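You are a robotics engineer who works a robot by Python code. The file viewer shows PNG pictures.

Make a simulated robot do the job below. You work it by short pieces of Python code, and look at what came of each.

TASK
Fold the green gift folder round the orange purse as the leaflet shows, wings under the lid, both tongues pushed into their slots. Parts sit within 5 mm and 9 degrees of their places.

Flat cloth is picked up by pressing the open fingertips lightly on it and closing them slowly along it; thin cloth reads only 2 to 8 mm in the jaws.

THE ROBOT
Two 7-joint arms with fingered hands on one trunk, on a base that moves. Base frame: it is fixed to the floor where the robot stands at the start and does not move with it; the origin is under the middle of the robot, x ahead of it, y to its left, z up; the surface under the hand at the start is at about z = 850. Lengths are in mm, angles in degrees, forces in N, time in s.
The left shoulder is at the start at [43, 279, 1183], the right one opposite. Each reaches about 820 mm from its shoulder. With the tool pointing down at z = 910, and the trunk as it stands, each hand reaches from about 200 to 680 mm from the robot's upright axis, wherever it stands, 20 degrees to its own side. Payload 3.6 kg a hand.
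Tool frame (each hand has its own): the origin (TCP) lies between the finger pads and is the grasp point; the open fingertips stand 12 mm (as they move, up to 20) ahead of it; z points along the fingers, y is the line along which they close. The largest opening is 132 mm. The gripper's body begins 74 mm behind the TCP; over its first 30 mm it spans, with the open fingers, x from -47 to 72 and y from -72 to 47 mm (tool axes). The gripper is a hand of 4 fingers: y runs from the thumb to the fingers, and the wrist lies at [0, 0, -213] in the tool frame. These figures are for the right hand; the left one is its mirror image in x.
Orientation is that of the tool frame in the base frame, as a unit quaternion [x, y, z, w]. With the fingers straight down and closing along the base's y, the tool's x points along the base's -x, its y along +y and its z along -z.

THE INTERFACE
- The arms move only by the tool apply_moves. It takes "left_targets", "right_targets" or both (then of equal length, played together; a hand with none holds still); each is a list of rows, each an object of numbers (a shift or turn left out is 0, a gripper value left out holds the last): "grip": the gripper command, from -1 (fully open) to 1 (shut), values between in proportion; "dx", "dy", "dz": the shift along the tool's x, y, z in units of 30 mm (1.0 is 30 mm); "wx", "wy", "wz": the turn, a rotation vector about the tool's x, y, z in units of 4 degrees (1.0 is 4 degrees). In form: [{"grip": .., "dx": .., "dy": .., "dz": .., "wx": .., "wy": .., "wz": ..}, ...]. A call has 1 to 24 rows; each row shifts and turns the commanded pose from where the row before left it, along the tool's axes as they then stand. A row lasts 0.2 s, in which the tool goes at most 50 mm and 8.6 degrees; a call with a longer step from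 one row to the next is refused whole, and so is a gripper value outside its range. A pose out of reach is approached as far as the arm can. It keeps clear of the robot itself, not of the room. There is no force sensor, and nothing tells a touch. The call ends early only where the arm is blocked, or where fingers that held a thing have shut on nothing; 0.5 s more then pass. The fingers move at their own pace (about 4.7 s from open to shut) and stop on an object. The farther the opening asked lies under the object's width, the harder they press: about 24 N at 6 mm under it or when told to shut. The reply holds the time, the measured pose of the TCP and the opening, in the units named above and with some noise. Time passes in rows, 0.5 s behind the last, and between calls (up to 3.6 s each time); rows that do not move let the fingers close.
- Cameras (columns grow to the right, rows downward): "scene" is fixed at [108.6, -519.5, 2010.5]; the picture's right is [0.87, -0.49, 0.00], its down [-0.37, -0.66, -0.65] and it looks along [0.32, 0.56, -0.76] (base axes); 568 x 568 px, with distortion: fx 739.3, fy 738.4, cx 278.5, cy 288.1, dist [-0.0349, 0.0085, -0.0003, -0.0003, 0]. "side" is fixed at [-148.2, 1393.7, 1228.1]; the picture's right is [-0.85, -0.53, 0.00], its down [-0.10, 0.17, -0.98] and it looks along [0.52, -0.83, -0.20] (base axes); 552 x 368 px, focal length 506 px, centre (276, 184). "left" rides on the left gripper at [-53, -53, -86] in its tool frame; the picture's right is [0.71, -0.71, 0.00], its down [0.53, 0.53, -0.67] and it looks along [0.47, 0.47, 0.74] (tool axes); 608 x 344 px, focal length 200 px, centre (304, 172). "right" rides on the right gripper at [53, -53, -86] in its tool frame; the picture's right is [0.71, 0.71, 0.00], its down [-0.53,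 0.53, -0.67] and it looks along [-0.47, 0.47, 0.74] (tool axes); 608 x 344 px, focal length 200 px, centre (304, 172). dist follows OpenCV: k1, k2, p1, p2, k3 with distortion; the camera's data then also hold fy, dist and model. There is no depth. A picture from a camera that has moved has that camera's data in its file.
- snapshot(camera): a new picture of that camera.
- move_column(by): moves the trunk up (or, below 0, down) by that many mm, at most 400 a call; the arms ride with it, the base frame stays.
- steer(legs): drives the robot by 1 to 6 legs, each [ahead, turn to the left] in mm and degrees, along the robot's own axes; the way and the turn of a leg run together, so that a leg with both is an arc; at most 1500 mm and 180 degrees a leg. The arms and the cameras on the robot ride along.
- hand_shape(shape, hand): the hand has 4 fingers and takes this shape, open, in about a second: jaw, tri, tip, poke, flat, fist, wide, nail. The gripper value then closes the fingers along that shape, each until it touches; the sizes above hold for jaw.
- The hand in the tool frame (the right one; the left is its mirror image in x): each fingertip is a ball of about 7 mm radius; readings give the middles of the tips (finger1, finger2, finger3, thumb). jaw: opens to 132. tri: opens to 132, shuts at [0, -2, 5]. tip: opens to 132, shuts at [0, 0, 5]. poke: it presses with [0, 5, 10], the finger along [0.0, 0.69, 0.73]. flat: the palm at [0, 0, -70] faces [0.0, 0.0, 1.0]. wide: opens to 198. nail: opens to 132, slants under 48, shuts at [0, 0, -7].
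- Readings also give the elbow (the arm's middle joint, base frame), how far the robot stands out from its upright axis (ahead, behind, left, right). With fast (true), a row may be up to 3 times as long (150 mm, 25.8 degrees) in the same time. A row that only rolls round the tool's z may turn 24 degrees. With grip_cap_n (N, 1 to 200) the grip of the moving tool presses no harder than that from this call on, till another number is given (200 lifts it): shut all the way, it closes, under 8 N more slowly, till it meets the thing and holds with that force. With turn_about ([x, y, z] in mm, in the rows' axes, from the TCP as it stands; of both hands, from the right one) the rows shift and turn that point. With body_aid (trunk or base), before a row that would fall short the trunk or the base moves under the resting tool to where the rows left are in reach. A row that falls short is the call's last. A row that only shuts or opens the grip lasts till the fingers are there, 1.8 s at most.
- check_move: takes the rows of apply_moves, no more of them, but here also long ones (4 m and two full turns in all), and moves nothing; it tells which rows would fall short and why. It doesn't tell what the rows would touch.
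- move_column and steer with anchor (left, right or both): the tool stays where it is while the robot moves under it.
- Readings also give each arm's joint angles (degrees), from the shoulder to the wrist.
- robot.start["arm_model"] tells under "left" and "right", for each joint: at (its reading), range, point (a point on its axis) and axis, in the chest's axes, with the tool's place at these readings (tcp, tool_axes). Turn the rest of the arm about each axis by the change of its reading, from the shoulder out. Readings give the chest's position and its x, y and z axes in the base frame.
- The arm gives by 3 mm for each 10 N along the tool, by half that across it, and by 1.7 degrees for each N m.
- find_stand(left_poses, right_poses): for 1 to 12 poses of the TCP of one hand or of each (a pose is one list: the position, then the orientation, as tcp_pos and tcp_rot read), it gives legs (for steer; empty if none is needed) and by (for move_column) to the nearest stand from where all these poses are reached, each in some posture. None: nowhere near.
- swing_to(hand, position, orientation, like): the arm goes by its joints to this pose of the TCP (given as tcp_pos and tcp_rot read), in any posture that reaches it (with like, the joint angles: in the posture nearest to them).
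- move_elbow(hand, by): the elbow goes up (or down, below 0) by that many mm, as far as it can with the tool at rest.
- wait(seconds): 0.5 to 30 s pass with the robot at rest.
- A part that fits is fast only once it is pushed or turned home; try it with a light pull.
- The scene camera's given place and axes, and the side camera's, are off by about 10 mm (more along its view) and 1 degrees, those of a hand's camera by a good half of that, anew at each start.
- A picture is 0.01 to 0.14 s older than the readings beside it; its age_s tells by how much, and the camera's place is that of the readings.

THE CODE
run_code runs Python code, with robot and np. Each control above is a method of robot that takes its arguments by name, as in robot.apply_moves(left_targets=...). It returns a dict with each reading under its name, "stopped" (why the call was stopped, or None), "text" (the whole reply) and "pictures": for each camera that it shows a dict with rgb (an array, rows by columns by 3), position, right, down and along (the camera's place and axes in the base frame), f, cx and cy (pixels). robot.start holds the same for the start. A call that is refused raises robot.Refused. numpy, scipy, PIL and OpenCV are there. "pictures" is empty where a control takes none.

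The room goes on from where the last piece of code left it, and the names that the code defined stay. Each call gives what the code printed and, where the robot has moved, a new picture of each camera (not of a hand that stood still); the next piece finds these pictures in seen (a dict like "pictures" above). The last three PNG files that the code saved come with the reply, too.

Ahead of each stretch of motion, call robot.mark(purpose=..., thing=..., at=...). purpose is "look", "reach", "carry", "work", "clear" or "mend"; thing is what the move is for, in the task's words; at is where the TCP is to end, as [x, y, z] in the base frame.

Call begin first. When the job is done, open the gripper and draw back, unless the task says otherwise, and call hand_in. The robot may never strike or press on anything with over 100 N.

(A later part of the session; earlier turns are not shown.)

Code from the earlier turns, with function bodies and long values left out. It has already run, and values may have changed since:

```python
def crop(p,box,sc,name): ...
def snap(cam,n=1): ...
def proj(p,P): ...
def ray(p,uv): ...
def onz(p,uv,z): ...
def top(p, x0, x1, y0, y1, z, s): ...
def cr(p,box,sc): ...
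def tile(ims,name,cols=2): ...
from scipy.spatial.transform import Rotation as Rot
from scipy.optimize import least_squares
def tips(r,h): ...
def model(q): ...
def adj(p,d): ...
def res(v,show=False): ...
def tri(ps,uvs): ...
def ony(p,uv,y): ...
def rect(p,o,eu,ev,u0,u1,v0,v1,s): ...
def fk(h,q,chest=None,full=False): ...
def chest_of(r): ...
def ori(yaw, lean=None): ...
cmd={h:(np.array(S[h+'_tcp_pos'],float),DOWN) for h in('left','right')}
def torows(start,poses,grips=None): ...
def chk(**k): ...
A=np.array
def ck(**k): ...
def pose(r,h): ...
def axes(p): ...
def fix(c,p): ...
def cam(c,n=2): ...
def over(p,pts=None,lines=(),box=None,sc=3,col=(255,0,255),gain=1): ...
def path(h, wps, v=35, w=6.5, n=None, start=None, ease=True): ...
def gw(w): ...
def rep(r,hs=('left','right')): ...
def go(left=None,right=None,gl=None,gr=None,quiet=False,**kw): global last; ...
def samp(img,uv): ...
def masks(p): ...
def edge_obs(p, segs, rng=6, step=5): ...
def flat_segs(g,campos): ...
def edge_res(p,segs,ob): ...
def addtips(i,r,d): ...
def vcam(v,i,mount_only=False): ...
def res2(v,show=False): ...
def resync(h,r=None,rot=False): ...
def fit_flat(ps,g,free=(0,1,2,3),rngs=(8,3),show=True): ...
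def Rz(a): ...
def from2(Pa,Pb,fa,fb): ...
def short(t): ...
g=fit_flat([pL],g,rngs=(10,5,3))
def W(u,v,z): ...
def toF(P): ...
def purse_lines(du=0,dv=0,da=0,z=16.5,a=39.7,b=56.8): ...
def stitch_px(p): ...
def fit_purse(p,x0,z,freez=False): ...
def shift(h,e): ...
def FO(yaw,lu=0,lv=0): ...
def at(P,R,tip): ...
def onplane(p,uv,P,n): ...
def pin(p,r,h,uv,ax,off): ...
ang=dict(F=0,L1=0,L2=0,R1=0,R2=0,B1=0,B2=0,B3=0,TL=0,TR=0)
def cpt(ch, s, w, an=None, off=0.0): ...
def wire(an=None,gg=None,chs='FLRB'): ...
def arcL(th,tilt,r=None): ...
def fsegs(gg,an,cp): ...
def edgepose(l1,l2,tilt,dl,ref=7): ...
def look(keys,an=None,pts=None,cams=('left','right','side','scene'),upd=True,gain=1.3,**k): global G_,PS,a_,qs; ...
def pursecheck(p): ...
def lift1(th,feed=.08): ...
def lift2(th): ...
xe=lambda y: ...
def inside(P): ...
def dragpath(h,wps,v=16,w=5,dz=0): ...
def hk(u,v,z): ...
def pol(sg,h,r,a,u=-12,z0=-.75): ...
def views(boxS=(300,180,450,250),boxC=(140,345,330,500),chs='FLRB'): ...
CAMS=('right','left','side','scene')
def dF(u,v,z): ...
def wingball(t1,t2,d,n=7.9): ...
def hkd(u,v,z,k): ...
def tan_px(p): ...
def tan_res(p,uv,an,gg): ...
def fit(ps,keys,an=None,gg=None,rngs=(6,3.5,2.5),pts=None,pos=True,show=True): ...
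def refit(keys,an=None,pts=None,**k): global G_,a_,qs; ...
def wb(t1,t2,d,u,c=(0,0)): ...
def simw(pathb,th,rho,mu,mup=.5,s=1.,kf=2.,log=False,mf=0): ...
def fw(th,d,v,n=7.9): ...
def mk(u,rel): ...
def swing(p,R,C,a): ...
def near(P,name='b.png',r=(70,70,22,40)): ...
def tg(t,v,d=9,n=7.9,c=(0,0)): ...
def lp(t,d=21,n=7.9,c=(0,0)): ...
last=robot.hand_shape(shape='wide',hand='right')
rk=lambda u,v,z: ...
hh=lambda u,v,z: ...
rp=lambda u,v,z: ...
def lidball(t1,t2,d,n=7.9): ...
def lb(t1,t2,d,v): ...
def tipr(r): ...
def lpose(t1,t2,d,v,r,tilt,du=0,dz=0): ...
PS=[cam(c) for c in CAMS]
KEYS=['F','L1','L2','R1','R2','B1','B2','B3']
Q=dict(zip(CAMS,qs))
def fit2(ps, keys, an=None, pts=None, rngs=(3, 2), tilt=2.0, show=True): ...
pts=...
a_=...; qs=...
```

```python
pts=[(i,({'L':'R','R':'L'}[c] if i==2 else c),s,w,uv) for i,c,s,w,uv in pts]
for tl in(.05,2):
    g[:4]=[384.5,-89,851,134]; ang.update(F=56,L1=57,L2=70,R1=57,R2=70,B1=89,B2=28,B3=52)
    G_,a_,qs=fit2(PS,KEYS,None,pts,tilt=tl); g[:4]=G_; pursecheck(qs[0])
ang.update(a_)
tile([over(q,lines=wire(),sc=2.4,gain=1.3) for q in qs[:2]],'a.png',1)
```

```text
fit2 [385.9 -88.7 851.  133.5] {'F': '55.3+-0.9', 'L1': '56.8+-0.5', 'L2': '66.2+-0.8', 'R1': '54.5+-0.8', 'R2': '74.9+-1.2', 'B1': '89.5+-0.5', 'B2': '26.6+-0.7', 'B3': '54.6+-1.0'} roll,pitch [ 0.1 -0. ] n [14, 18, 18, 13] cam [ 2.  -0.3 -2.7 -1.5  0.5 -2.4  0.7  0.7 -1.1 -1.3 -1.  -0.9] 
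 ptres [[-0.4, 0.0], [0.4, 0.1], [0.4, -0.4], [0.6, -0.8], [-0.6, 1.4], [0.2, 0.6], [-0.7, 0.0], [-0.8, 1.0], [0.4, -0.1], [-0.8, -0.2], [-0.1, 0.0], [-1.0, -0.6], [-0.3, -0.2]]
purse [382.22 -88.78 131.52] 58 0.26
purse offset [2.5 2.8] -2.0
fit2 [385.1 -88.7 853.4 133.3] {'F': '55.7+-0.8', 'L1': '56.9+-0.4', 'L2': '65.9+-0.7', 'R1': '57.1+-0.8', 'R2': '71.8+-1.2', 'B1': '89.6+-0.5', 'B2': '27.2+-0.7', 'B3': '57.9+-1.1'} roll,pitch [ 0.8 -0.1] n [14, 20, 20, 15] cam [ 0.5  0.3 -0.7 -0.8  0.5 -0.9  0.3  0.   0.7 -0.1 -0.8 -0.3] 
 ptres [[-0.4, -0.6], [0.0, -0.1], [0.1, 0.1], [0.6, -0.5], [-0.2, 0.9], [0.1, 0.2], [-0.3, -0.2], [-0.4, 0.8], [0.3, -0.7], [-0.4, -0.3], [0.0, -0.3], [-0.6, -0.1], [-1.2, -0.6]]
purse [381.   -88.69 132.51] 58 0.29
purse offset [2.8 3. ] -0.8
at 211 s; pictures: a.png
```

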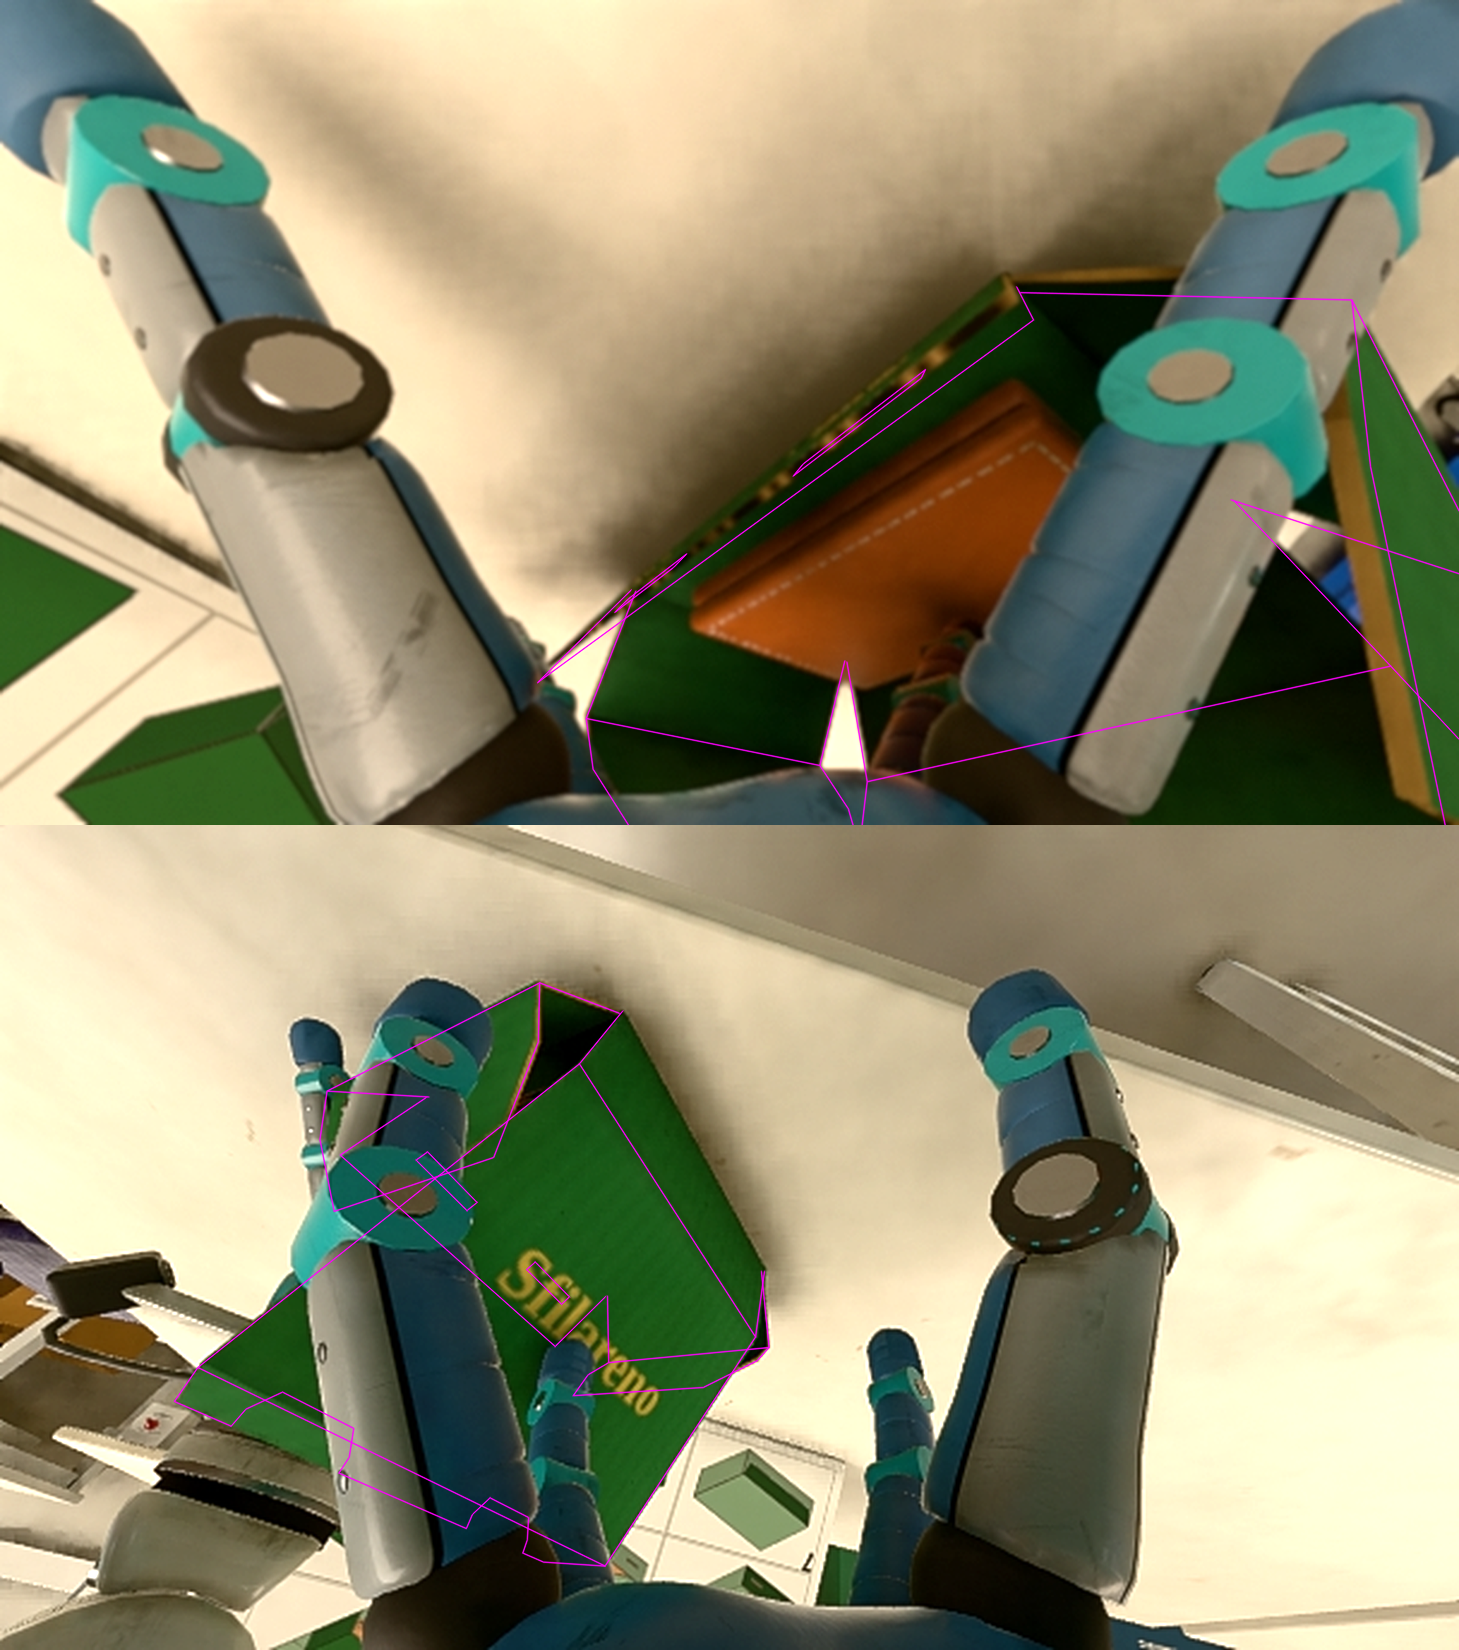

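```python
def wingpts(t1,t2,s):
    a=np.radians(t1);f=np.radians(t1+t2)
    return 54.2-np.maximum(0,s-20.3)*.505, 75.2+42.5*np.cos(a)+s*np.cos(f), -.75+42.5*np.sin(a)+s*np.sin(f)
def pen(t1,t2,f,B1=90):
    hu=55.9+44.1*np.cos(np.radians(B1)); hz=-.75+44.1*np.sin(np.radians(B1))
    sc=np.clip((75.6-75.2-42.5*np.cos(np.radians(t1)))/np.cos(np.radians(t1+t2)),0,99)
    best=None
    for s in(sc,np.maximum(sc,20.3),np.maximum(sc,51.8)):
        u,v,z=wingpts(t1,t2,s); p=(u-hu)*np.sin(np.radians(f))-(z-hz)*np.cos(np.radians(f))+.75+.75*abs(np.cos(np.radians(f)))
        if best is None: best,sb=p,s
        else: sb=np.where(p>best,s,sb); best=np.maximum(p,best)
    return best,sb,sc
def siml(th,rho,mu,fs,B1=90,mf=4.7):
    K=2.15*np.pi/180; th=A(th,float); Fn=0; out=[]; q=np.linspace(-1,1,21); DA,DB=np.meshgrid(q,q); kf=4.
    for f0,f in zip(fs[:-1],fs[1:]):
        th0=th.copy(); _,s0,_=pen(*th,f,B1); P0=A(wingpts(*th,s0)); r=P0-[55.9+44.1*np.cos(np.radians(B1)),0,43.35]; dl=np.radians(f-f0)*A([-r[2],0,r[0]])
        for it in range(3):
            for sc in(2,1,.4,.1,.02):
                T1=th[0]+DA*sc;T2=th[1]+DB*sc*1.5; p,s_,c_=pen(T1,T2,f,B1); u,v,z=wingpts(T1,T2,s0)
                E=K*(.5*(T1-rho[0])**2+.5*(T2-rho[1])**2+mf*(abs(T1-th0[0])+abs(T2-th0[1])))+.5*kf*np.maximum(p,0)**2+mu*Fn*np.sqrt(np.maximum(dl[0]**2+(v-P0[1])**2+(z-P0[2]-dl[2])**2,0))
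                i=np.unravel_index(E.argmin(),E.shape); th=A([T1[i],T2[i]])
            Fn=.5*Fn+.5*kf*max(p[i],0)
        if abs(f%8)<1e-6: out.append('f%.0f:(%.0f,%.0f sc%.0f F%.2f)'%(f,*th,c_[i],Fn))
        if c_[i]>51.8: out.append('ESCAPE at %.0f'%f); break
    return ' '.join(out)
for mu in(0,.25,.5):
    for B1 in(90,80,70):
        print(mu,B1,siml([62,69],[60,67],mu,np.arange(100,180.1,.25),B1))
```

```text
0 90 f104:(62,69 sc30 F0.00) f112:(59,69 sc34 F0.63) f120:(52,79 sc39 F3.59) f128:(53,89 sc32 F3.84) f136:(56,94 sc26 F3.93) f144:(62,97 sc21 F3.73) f152:(66,98 sc17 F3.52) f160:(71,98 sc13 F3.06) f168:(76,98 sc10 F1.66) f176:(79,98 sc8 F1.18)
0 80 f104:(62,69 sc30 F0.00) f112:(62,69 sc30 F0.00) f120:(62,69 sc30 F0.00) f128:(62,73 sc28 F1.01) f136:(67,81 sc19 F1.28) f144:(72,85 sc14 F1.28) f152:(76,88 sc11 F1.26) f160:(79,90 sc8 F1.26) f168:(82,92 sc6 F1.28) f176:(84,94 sc4 F1.55)
0 70 f104:(62,69 sc30 F0.00) f112:(62,69 sc30 F0.00) f120:(62,69 sc30 F0.00) f128:(62,69 sc30 F0.00) f136:(62,77 sc25 F1.09) f144:(69,83 sc17 F1.20) f152:(74,87 sc12 F1.23) f160:(78,90 sc8 F1.25) f168:(81,93 sc6 F2.47) f176:(81,99 sc6 F3.88)
0.25 90 f104:(62,69 sc30 F0.00) f112:(60,69 sc32 F1.95) f120:(55,78 sc36 F5.69) f128:(51,89 sc35 F4.73) f136:(52,97 sc30 F3.42) f144:(61,98 sc22 F2.69) f152:(65,99 sc18 F2.38) f160:(70,99 sc14 F1.98) f168:(74,99 sc11 F1.50) f176:(78,99 sc9 F1.53)
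0.25 80 f104:(62,69 sc30 F0.00) f112:(62,69 sc30 F0.00) f120:(62,69 sc30 F0.00) f128:(61,73 sc29 F1.98) f136:(60,84 sc25 F2.41) f144:(61,92 sc23 F2.25) f152:(67,94 sc17 F1.83) f160:(72,96 sc13 F1.65) f168:(75,97 sc10 F1.57) f176:(78,99 sc8 F1.55)
0.25 70 f104:(62,69 sc30 F0.00) f112:(62,69 sc30 F0.00) f120:(62,69 sc30 F0.00) f128:(62,69 sc30 F0.00) f136:(61,77 sc27 F1.89) f144:(61,88 sc24 F2.09) f152:(65,93 sc19 F1.84) f160:(71,95 sc14 F1.66) f168:(76,98 sc10 F1.58) f176:(77,101 sc9 F3.56)
0.5 90 f104:(62,69 sc30 F0.00) f112:(61,70 sc31 F2.99) f120:(58,76 sc32 F8.33) f128:(54,85 sc32 F9.69) f136:(50,96 sc33 F7.16) f144:(48,103 sc32 F5.37) f152:(48,108 sc31 F4.12) f160:(48,111 sc30 F3.41) f168:(59,109 sc22 F1.85) f176:(64,109 sc18 F1.77)
0.5 80 f104:(62,69 sc30 F0.00) f112:(62,69 sc30 F0.00) f120:(62,69 sc30 F0.00) f128:(61,72 sc30 F2.95) f136:(55,86 sc31 F4.84) f144:(52,95 sc31 F4.46) f152:(51,102 sc29 F3.72) f160:(51,108 sc28 F3.15) f168:(54,111 sc26 F2.24) f176:(65,109 sc18 F1.80)
0.5 70 f104:(62,69 sc30 F0.00) f112:(62,69 sc30 F0.00) f120:(62,69 sc30 F0.00) f128:(62,69 sc30 F0.00) f136:(59,77 sc30 F3.26) f144:(54,90 sc31 F4.02) f152:(51,100 sc30 F3.71) f160:(51,107 sc28 F3.16) f168:(54,112 sc26 F2.22) f176:(67,109 sc17 F1.82)
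at 211 s; pictures: none, as the robot has not moved
```

```python
pR=cam('right',10)
def gam(p,box,sc,gm=.5):
    q=dict(p); q['rgb']=(255*(p['rgb']/255.)**gm).astype(np.uint8); return q
qg=gam(pR,None,None)
over(qg,box=(215,100,515,344),sc=5).save('a.png')
pS=cam('scene',6); over(gam(pS,0,0,.6),box=(235,405,355,568),sc=8).save('b.png')
```

```text
at 211 s; pictures: a.png, b.png
```

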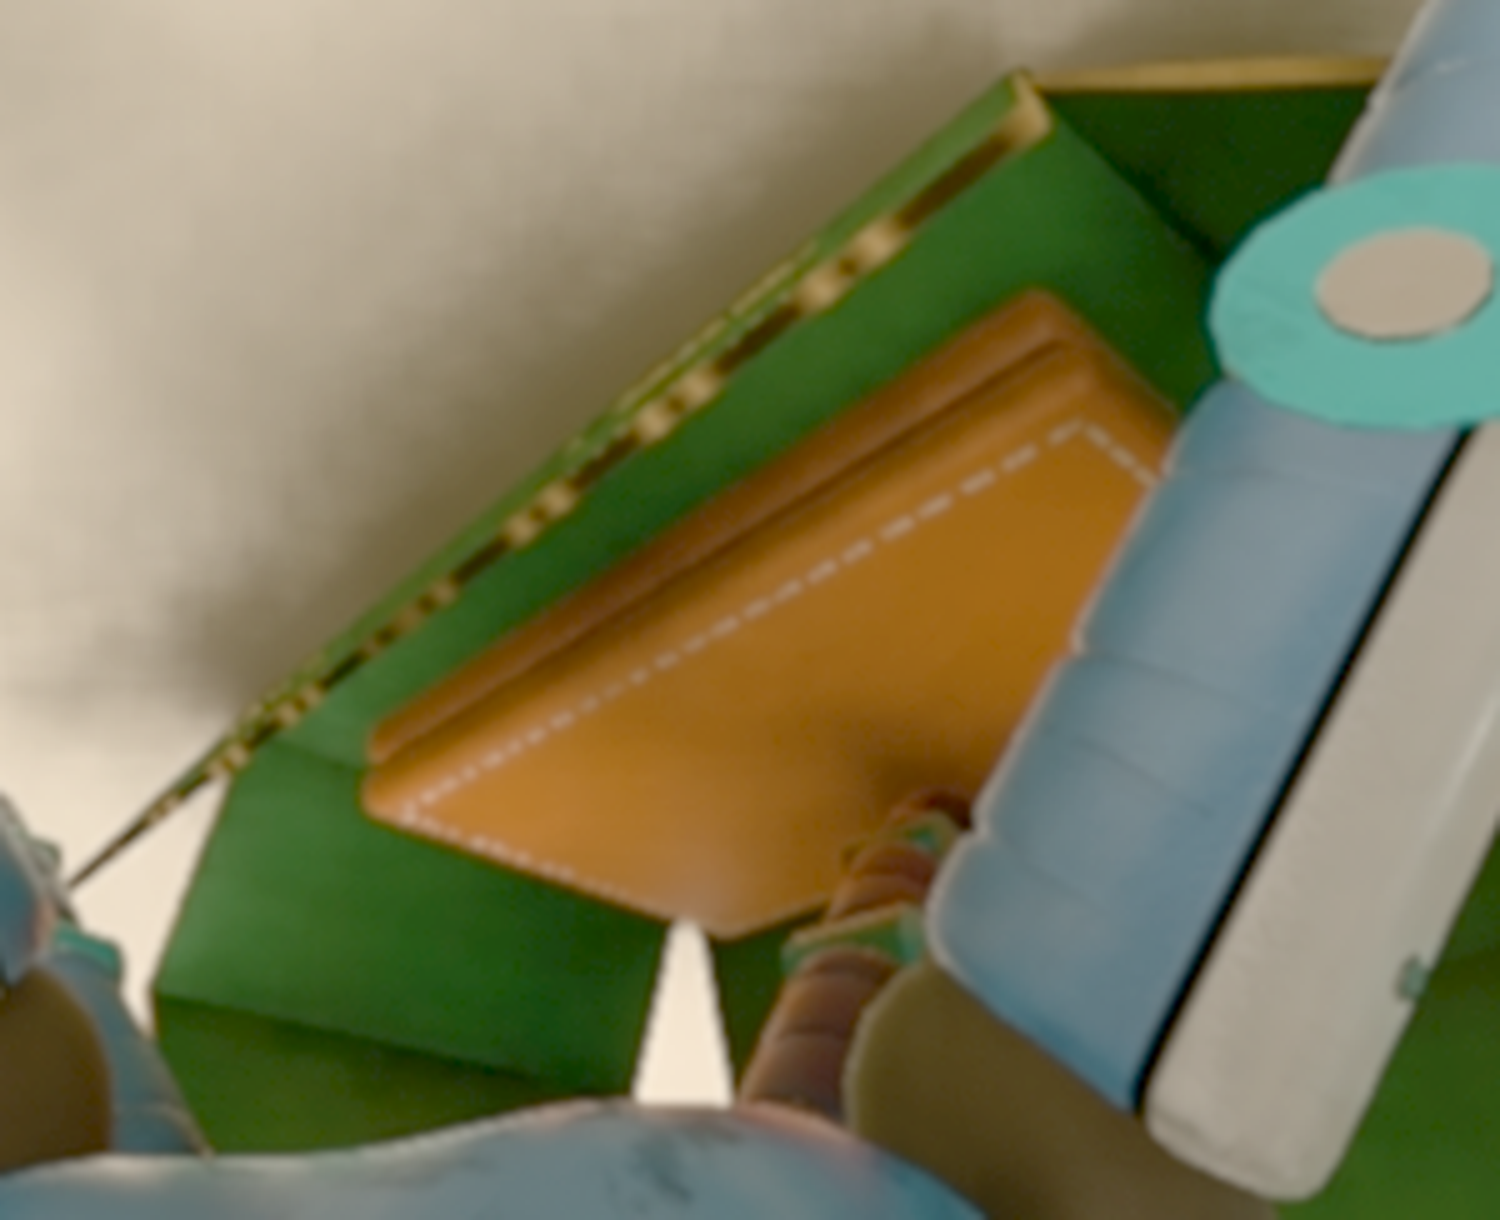

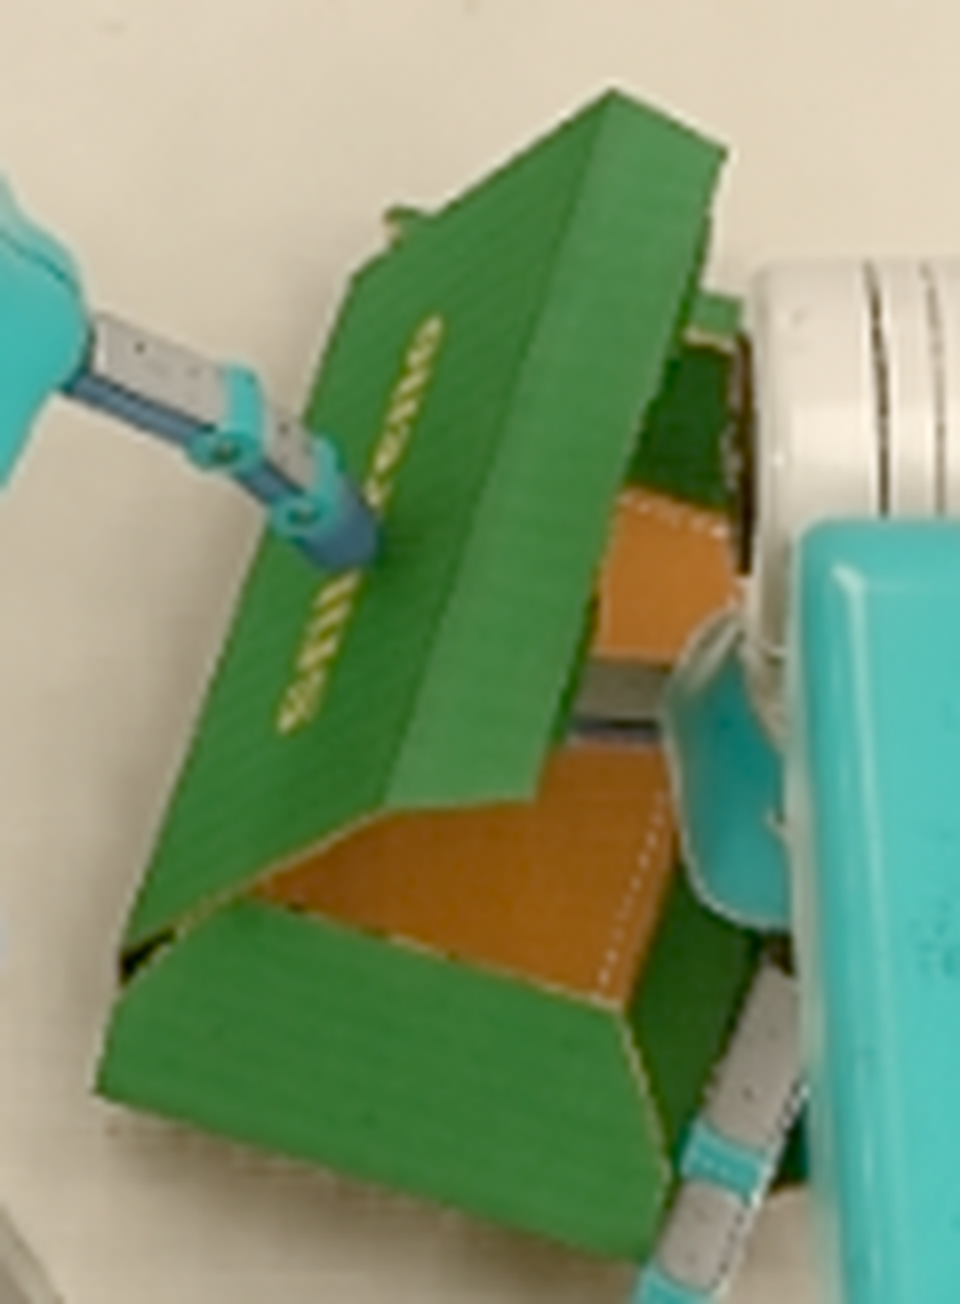

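```python
def lres(p,a,b,uvs):
    u=proj(p,[a,b]); d=(u[1]-u[0])/np.linalg.norm(u[1]-u[0]); return (A(uvs)-u[0])@A([-d[1],d[0]])
px=lambda *L:A(L)/5.+[215,100]
def resid(x,show=False):
    R=Rz(x[3])*Rot.from_rotvec(np.radians([x[4],x[5],0])); T=lambda P:x[:3]+R.apply(P); an={**ang,'F':x[6],'L1':x[7],'R1':x[8],'B1':x[9]}
    C=lambda c,s,w,o=0.:T(cpt(c,s,w,an,o)); Pp=lambda a,b:T(A([x[10],x[11],16.8])+Rz(x[12]).apply([a,b,0]))
    r=[lres(pR,T([-50,74.8,0]),T([0,74.8,0]),px((1090,140),(1180,228),(1215,258))),
       lres(pR,T([-50,-74.8,0]),T([0,-74.8,0]),px((285,745),(350,770))),
       lres(pR,C('F',56,70,-.75),C('F',56,-70,-.75),px((1010,72),(800,240),(600,408),(400,575),(300,660))),
       lres(pR,C('F',99,70),C('F',99,-70),px((880,243),(680,402),(540,513),(290,712),(80,880))),
       proj(pR,C('F',99,75.5))[0]-px((1038,120))[0],proj(pR,C('F',56,75.5))[0]-px((1020,75))[0],
       lres(pR,C('R',76,-54.2,-.75),C('R',117,-54.2,-.75),px((225,790),(155,985))),
       lres(pR,C('R',117.2,-54.2,.75),C('R',117.2,54.2,.75),px((160,995),(400,1050),(580,1092))),
       lres(pR,C('R',76,54.2,.75),C('R',117,54.2,.75),px((670,930),(635,1095))),
       lres(pR,C('B',57,-75.6,.75),C('B',99,-75.6,.75),px((705,930),(733,1095))),
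       lres(pR,C('L',76,-54.2),C('L',100,-54.2),px((1050,82),(1370,70))),
       proj(pR,Pp(-39.7,56.8))[0]-px((1085,425))[0],proj(pR,Pp(-39.7,-56.8))[0]-px((405,810))[0],
       lres(pR,Pp(-39.7,56.8),Pp(0,56.8),px((1145,478))),lres(pR,Pp(-39.7,-56.8),Pp(0,-56.8),px((560,880))),lres(pR,Pp(-39.7,56.8),Pp(-39.7,-56.8),px((898,530),(725,627),(560,720)))]
    if show: print([k.round(1).tolist() for k in r])
    return np.r_[np.concatenate(r)/.7,(x[2]-852)/1.5,x[4:6]/.7,(x[9]-89)/2]
s=least_squares(resid,[385,-89,852,133.5,0,0,55,55,56,89,2,0,-2]); print(s.x.round(1)); print(np.sqrt(np.diag(np.linalg.inv(s.jac.T@s.jac))).round(1)); resid(s.x,1)
print(toF(tips(last,'right')).round(1)); print(toF(tips(last,'left')).round(1))
```

```text
[385.3 -91.  853.6 134.    0.4  -0.7  55.8  56.3  58.5  87.2   6.7   0.2  -1.9]
[0.2 0.4 0.4 0.1 0.2 0.3 0.4 0.7 1.2 1.3 0.4 0.4 0.4]
[[-1.0, -0.7, -1.2], [0.5, 1.1], [-0.5, 0.7, 0.7, 0.9, 0.7], [0.0, 0.1, 0.2, 0.2, 0.1], [0.2, -0.7], [0.3, -1.1], [-1.0, -1.8], [-0.2, 0.6, 1.3], [1.7, 1.5], [-1.1, -0.2], [0.1, -0.0], [-0.1, -0.2], [-1.5, 1.4], [0.5], [1.4], [0.1, 0.5, 0.7]]
[[ -62.6  117.    18.1]
 [  25.6   -1.3   19.7]
 [ -93.9  -88.9   19.3]
 [-181.4   30.1   19.4]]
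[[ 77.8  91.5  97.8]
 [ 47.3  16.4 101.2]
 [119.7 -14.7  87.5]
 [158.2  62.7  84.3]]
at 211 s; pictures: none, as the robot has not moved
```

```python
xs=s.x.copy()
pxs=lambda *L:A(L)/8.+[235,405]
def res2(x,show=False):
    R=Rz(x[3]); T=lambda P:x[:3]+R.apply(P); an={**ang,**dict(zip(['L1','L2','R1','R2','B1','B2','B3'],x[4:11]))}
    C=lambda c,s,w,o=0.:T(cpt(c,s,w,an,o)); Pp=lambda a,b:T(A([x[11],x[12],16.8])+Rz(-2).apply([a,b,0]))
    P=[(C('L',117.7,54.2,-.75),(95,1092)),(C('L',117.7,-54.2,-.75),(648,1262)),(C('L',169.5,-38.3),(623,1012)),(C('L',138,-54.2),(668,1165)),(C('L',138,54.2),(118,995)),
       (C('B',100,75.6,-.75),(120,955)),(C('B',213.9,75.6),(388,812)),(C('B',213.9,-75.6,-.75),(613,88)),(C('B',100,-75.6,-.75),(352,275)),(C('B',238.6,67.8),(535,803)),(C('B',238.6,-67.8),(728,152)),(C('R',138,54.2),(385,208))]
    r=[proj(pS,a)[0]-pxs(b)[0] for a,b in P]+[lres(pS,Pp(-39.7,56.8),Pp(-39.7,0),pxs((657,822),(630,900),(603,985))),lres(pS,Pp(-39.7,-56.8),Pp(0,-56.8),pxs((632,497),(715,527)))]
    if show: print([k.round(1).tolist() for k in r])
    return np.r_[np.concatenate(r)/.4,(x[2]-852)/1.5,(x[4:11]-[56,68,57,72,89,27,54])/4]
s=least_squares(res2,[385,-89,852,133.5,56,68,57,72,89,27,54,2,0]); print(s.x.round(1)); print(np.sqrt(np.diag(np.linalg.inv(s.jac.T@s.jac))).round(1)); res2(s.x,1)
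print(last['text'])
```

```text
[388.2 -87.6 851.7 133.9  56.7  64.8  54.4  70.2  89.   27.8  55.8   7.9  -0.8]
[0.4 0.6 1.3 0.1 0.6 1.6 2.  3.5 0.7 0.9 2.2 0.5 0.6]
[[0.3, -0.0], [0.4, -0.2], [-0.7, -0.8], [0.4, 0.4], [-0.5, 0.7], [-0.0, -0.2], [-0.2, 0.0], [0.0, 0.1], [0.1, -0.0], [-0.2, 0.1], [0.4, -0.2], [0.1, 0.1], [0.1, -0.1, 0.0], [0.2, -0.2]]
t: 210.6
left_tcp_pos: [288.2, -41.7, 954.6]
left_tcp_rot: [0.838, 0.539, 0.004, 0.087]
left_gripper_width: 126.7
left_shape: wide
left_fingertips: [[-57.4, 0.2, 8.5], [0.5, 57.1, 8.6], [57.2, 0.7, 8.9], [0.2, -64.3, 7.3]]
left_joint angles: [97.8, 18.3, -84.4, 91.9, -88.9, 69.6, -119.3]
left_elbow: [205.7, 264.7, 1220.8]
right_tcp_pos: [428.3, -155.3, 854.4]
right_tcp_rot: [-0.299, 0.954, 0.003, 0.0]
right_gripper_width: 196.2
right_shape: wide
right_fingertips: [[103.8, 0.2, -17.3], [-0.1, 104.9, -18.1], [-104.4, -0.3, -18.1], [0.3, -104.4, -19.0]]
right_joint angles: [70.7, 43.8, -74.5, 82.6, 81.7, -79.1, -64.2]
right_elbow: [264.1, -389.5, 1126.5]
left joints allow a turn about the tool's z of: [50.0, -290.0]
trunk travel left (down, up): [-447.0, 228.0]
robot x, y, heading: [-112.9, -21.8, 7.8]
stands out: [620.0, 250.0, 344.0, 482.0]
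chest position: [-106.5, -20.7, 1169.2]
chest axes: [[0.99, 0.1395, -0.0228], [-0.1395, 0.9902, 0.0], [0.0226, 0.0032, 0.9997]]
at 211 s; pictures: none, as the robot has not moved
```

```python
from scipy.spatial import cKDTree
g[:4]=[385.8,-89.3,851,133.8]; ang.update(F=55.8,L1=56.6,L2=66,R1=57,R2=71,B1=89,B2=27.3,B3=55,TL=96,TR=96)
def cardpts(an=None):
    an={**ang,**(an or {})}; P=[];N=[]
    def add(c,n,s0,s1,hw):
        for s in np.linspace(s0,s1,int((s1-s0)/2.5)+2):
            h=hw(s); a,b=cpt(c,s,-h,an),cpt(c,s,h,an)
            for t in np.linspace(0,1,int(h)+1):
                if n=='T' and abs(2*t-1)*h<25: continue
                P.append(a+(b-a)*t); N.append(n)
    add('F','F',55.9,99,lambda s:75.5)
    for c in'LR': add(c,c+'1',75.2,117.7,lambda s:54.2); add(c,c+'2',117.8,169.5,lambda s:54.2-max(0,s-138)*.505)
    add('B','B',55.9,100,lambda s:75.6); add('B','lid',100.1,213.9,lambda s:75.6); add('B','lip',214,239,lambda s:75.6-(s-214)*.31); add('B','T',239.1,250.3,lambda s:55)
    for u in np.arange(-43.5,44,3):
        for v in np.arange(-61,62,3): P.append([u+PU,v,15.55]); N.append('purse')
    return A(P),A(N)
PU=7
ZT=lambda r:np.interp(r,[30,45,57.2,64.3,73,85,95,104.2],[9.5,9.8,8.7,7.3,5,-1.2,-8.5,-17.3])
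def handpts(h,r,rt=None):
    sx=1 if h=='right' else -1; out=[]
    rt=rt or r+7*(104.2-r)/47
    for nm,d,rr in(('f1',(sx,0),r),('f2',(0,1),r),('f3',(-sx,0),r),('th',(0,-1),rt)):
        for t in np.linspace(0,1,23):
            q=rr+(37-rr)*t+(104-rr)/47*4*np.sin(np.pi*t); out.append((nm,[d[0]*q,d[1]*q,ZT(rr)+(-74-ZT(rr))*t],np.interp(t,[0,.12,.22,1],[7,8,9.5,11])))
    for a in np.radians(np.arange(0,360,15)):
        for z in np.arange(-80,-230,-10): out.append(('body',[36*np.cos(a),36*np.sin(a),z],10))
    out.append(('cam',[sx*58,-58,-95],24))
    return [o[0] for o in out],A([o[1] for o in out]),A([o[2] for o in out])
def clr(h,rows,rs,an=None,lim=12):
    P,N=cardpts(an); T=cKDTree(P); o=[]
    for i,((p,R),r) in enumerate(zip(rows,np.broadcast_to(rs,len(rows)))):
        nm,H,rad=handpts(h,r); X=toF(p-EE[h]+R.apply(H)); d,j=T.query(X); d=d-rad-.75; k=d.argmin(); tb=(X[:,2]-rad+1.5).min()
        o.append('%d:%s-%s %.1f'%(i,nm[k],N[j[k]],d[k])+(' tab%.1f'%tb if tb<lim else ''))
    print(h,' | '.join(o))
EE={h:cmd[h][0]-A(last[h+'_tcp_pos']) for h in('left','right')}; print(EE)
for h in EE: print(np.degrees((cmd[h][1]*Rot.from_quat(last[h+'_tcp_rot']).inv()).as_rotvec()).round(2))
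def pair(h,u,v,z,r,tilt,yaw=None):
    # right: middle of finger2/finger3 (rear pair); left: middle of finger1/finger2 (front pair)
    return at(W(u,v,z)+EE[h],FO((-45 if h=='right' else 135) if yaw is None else yaw,lu=tilt),A([-r/2,r/2,ZT(r)]))
tc=lambda h,u,v,z,R:(W(u,v,z)+EE[h],R)
print(toF(last['right_tcp_pos']))
PR=path('right',[tc('right',-80,14,14,cmd['right'][1]),tc('right',-90,10,42,FO(-93)),tc('right',-88,3,60,FO(-68,lu=3)),tc('right',-65,0,60,FO(-48,lu=8)),pair('right',25,0,44,65,13),pair('right',50,0,34,65,13)],v=14,w=6)
print(len(PR)); grR=list(np.interp(np.arange(len(PR)),[1,9],[132,93])); rR=np.interp(np.arange(len(PR)),[2,11],[104.2,65])
opn=dict(B1=55,B2=12,L1=58,R1=58,L2=68,R2=70)
clr('right',PR,rR,opn); print(ck(right=PR[:24]))
u,z=lidball(52,10,104)
PL=path('left',[at(W(90,3,116)+EE['left'],FO(120,lu=10),[0,57,8.6]),pair('left',u+6,0,z,57.2,12)],n=12); clr('left',PL,57.2,opn); print(ck(left=PL)); print(toF(PL[-1][0]+PL[-1][1].apply(A(last['left_fingertips']))).round(1))
print(ck(right=[PR[8],PR[-1],pair('right',52,0,7.5,65,13)],left=[PL[5],PL[-1],PL[-1]]))
```

```text
{'left': array([ 0.24684995, -2.32955084,  0.33368295]), 'right': array([-2.91028412, -0.02441702, -0.7       ])}
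[ 0.   -0.02  0.1 ]
[-0.33 -0.1   0.07]
[-77.05225994  15.00663978   3.4       ]
20
right 0:f1-L2 2.0 | 1:f1-L2 6.5 | 2:f1-L2 14.8 | 3:f3-F 18.1 | 4:f3-F 16.3 | 5:f3-F 13.9 | 6:f3-F 14.3 | 7:f3-R2 10.6 | 8:f3-R2 7.4 | 9:f3-R2 7.0 | 10:f3-R2 5.2 | 11:f3-R2 9.6 | 12:f3-R2 11.9 | 13:f3-R2 12.3 | 14:f3-R2 13.2 | 15:f3-R2 14.0 | 16:f3-R2 14.5 | 17:th-R2 12.4 | 18:th-R2 9.8 | 19:th-R2 9.8
every row is in reach
left 0:f3-lid -2.7 | 1:f1-lip -0.5 | 2:f1-lip -2.0 | 3:f1-lip -4.1 | 4:f1-lip -9.2 | 5:f2-lip -9.7 | 6:f2-lip -9.4 | 7:f2-lid -8.7 | 8:f2-lid -1.9 | 9:f2-lid 4.8 | 10:f2-lid 10.1 | 11:f1-lid 13.9
every row is in reach
[[142.8  41.9 122.7]
 [143.4 -39.3 122.5]
 [221.6 -39.5 105.5]
 [227.5  46.8 105.9]]
every row is in reach
at 211 s; pictures: scene, side
```

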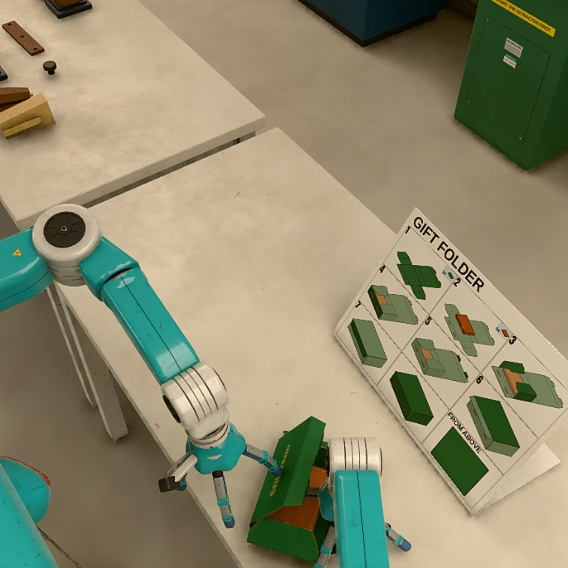

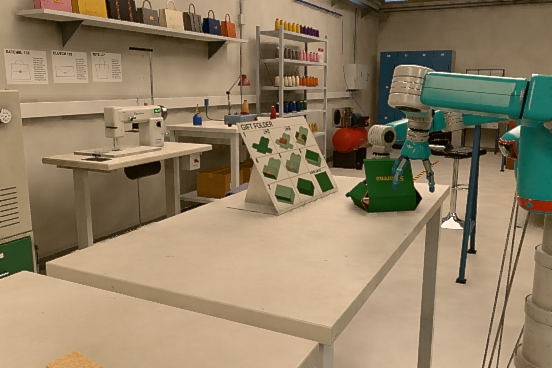

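```python
u,z=lidball(53,14,104)
PL=path('left',[at(W(86,3,116)+EE['left'],FO(120,lu=10),[0,57,8.6]),pair('left',u+3,0,z,57.2,12)],n=11)
PR=[cmd['right']]*4+path('right',[tc('right',-80,14,14,cmd['right'][1]),tc('right',-91,11,42,FO(-93)),tc('right',-90,6,60,FO(-68,lu=3)),tc('right',-65,2,60,FO(-48,lu=8)),pair('right',25,0,44,65,13),pair('right',44,0,37,65,13)],n=19,v=14,w=6)
grR=[None]*5+list(np.interp(np.arange(5,len(PR)),[4,12],[132,93]))
t=ck(left=(PL+PL[-1:]*24)[:len(PR)],right=PR); assert t.startswith('every'),t
robot.mark(purpose='mend',thing='orange purse',at=[float(x) for x in PR[-1][0]])
go(left=PL,right=PR,gr=grR)
print(last['right_fingertips'])
look(KEYS,dict(B1=53,B2=15,L1=58,R1=58,L2=68,R2=70),cams=CAMS,rngs=(12,6,3.5,2.5)); views((300,140,470,235),(150,380,370,568))
```

```text
left t 216.5 tcp [263.7  35.5 977.6] err [-1.4  1.  -0.9] rot err [ 0.4  0.  -0.2] w 129.0 [[-70.9, 0.1, 5.0], [0.1, 70.8, 4.4], [72.4, 0.6, 5.8], [-0.6, -71.4, 5.2]] q [97.6, 34.2, -83.7, 111.0, -91.2, 69.7, -92.0]
right t 216.5 tcp [385.  -87.8 906.1] err [2.7 0.9 1.5] rot err [ 0.4 -0.2 -0.1] w 134.9 [[76.0, -0.1, 4.5], [-0.5, 75.0, 4.9], [-74.9, 0.2, 4.0], [-0.8, -76.4, 3.6]] q [81.8, 36.4, -80.2, 94.1, 76.0, -88.4, -95.7]
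[[76.0, -0.1, 4.5], [-0.5, 75.0, 4.9], [-74.9, 0.2, 4.0], [-0.8, -76.4, 3.6]]
fit [387.  -89.5 851.3 133.7] {'F': '56.7+-0.2', 'L1': '56.4+-0.6', 'L2': '66.0+-0.9', 'R1': '56.3+-1.6', 'R2': '71.2+-2.1', 'B1': '52.8+-0.7', 'B2': '18.4+-0.9', 'B3': '47.6+-6.8'} n [51, 15, 15, 15] [122, 139, 0, 0] med 0.5 cam [-0.6 -1.4  0.2  1.2  0.4  0.4 -0.3 -1.6 -0.4]
at 216 s; pictures: scene, right, left, side, a.png, b.png
```

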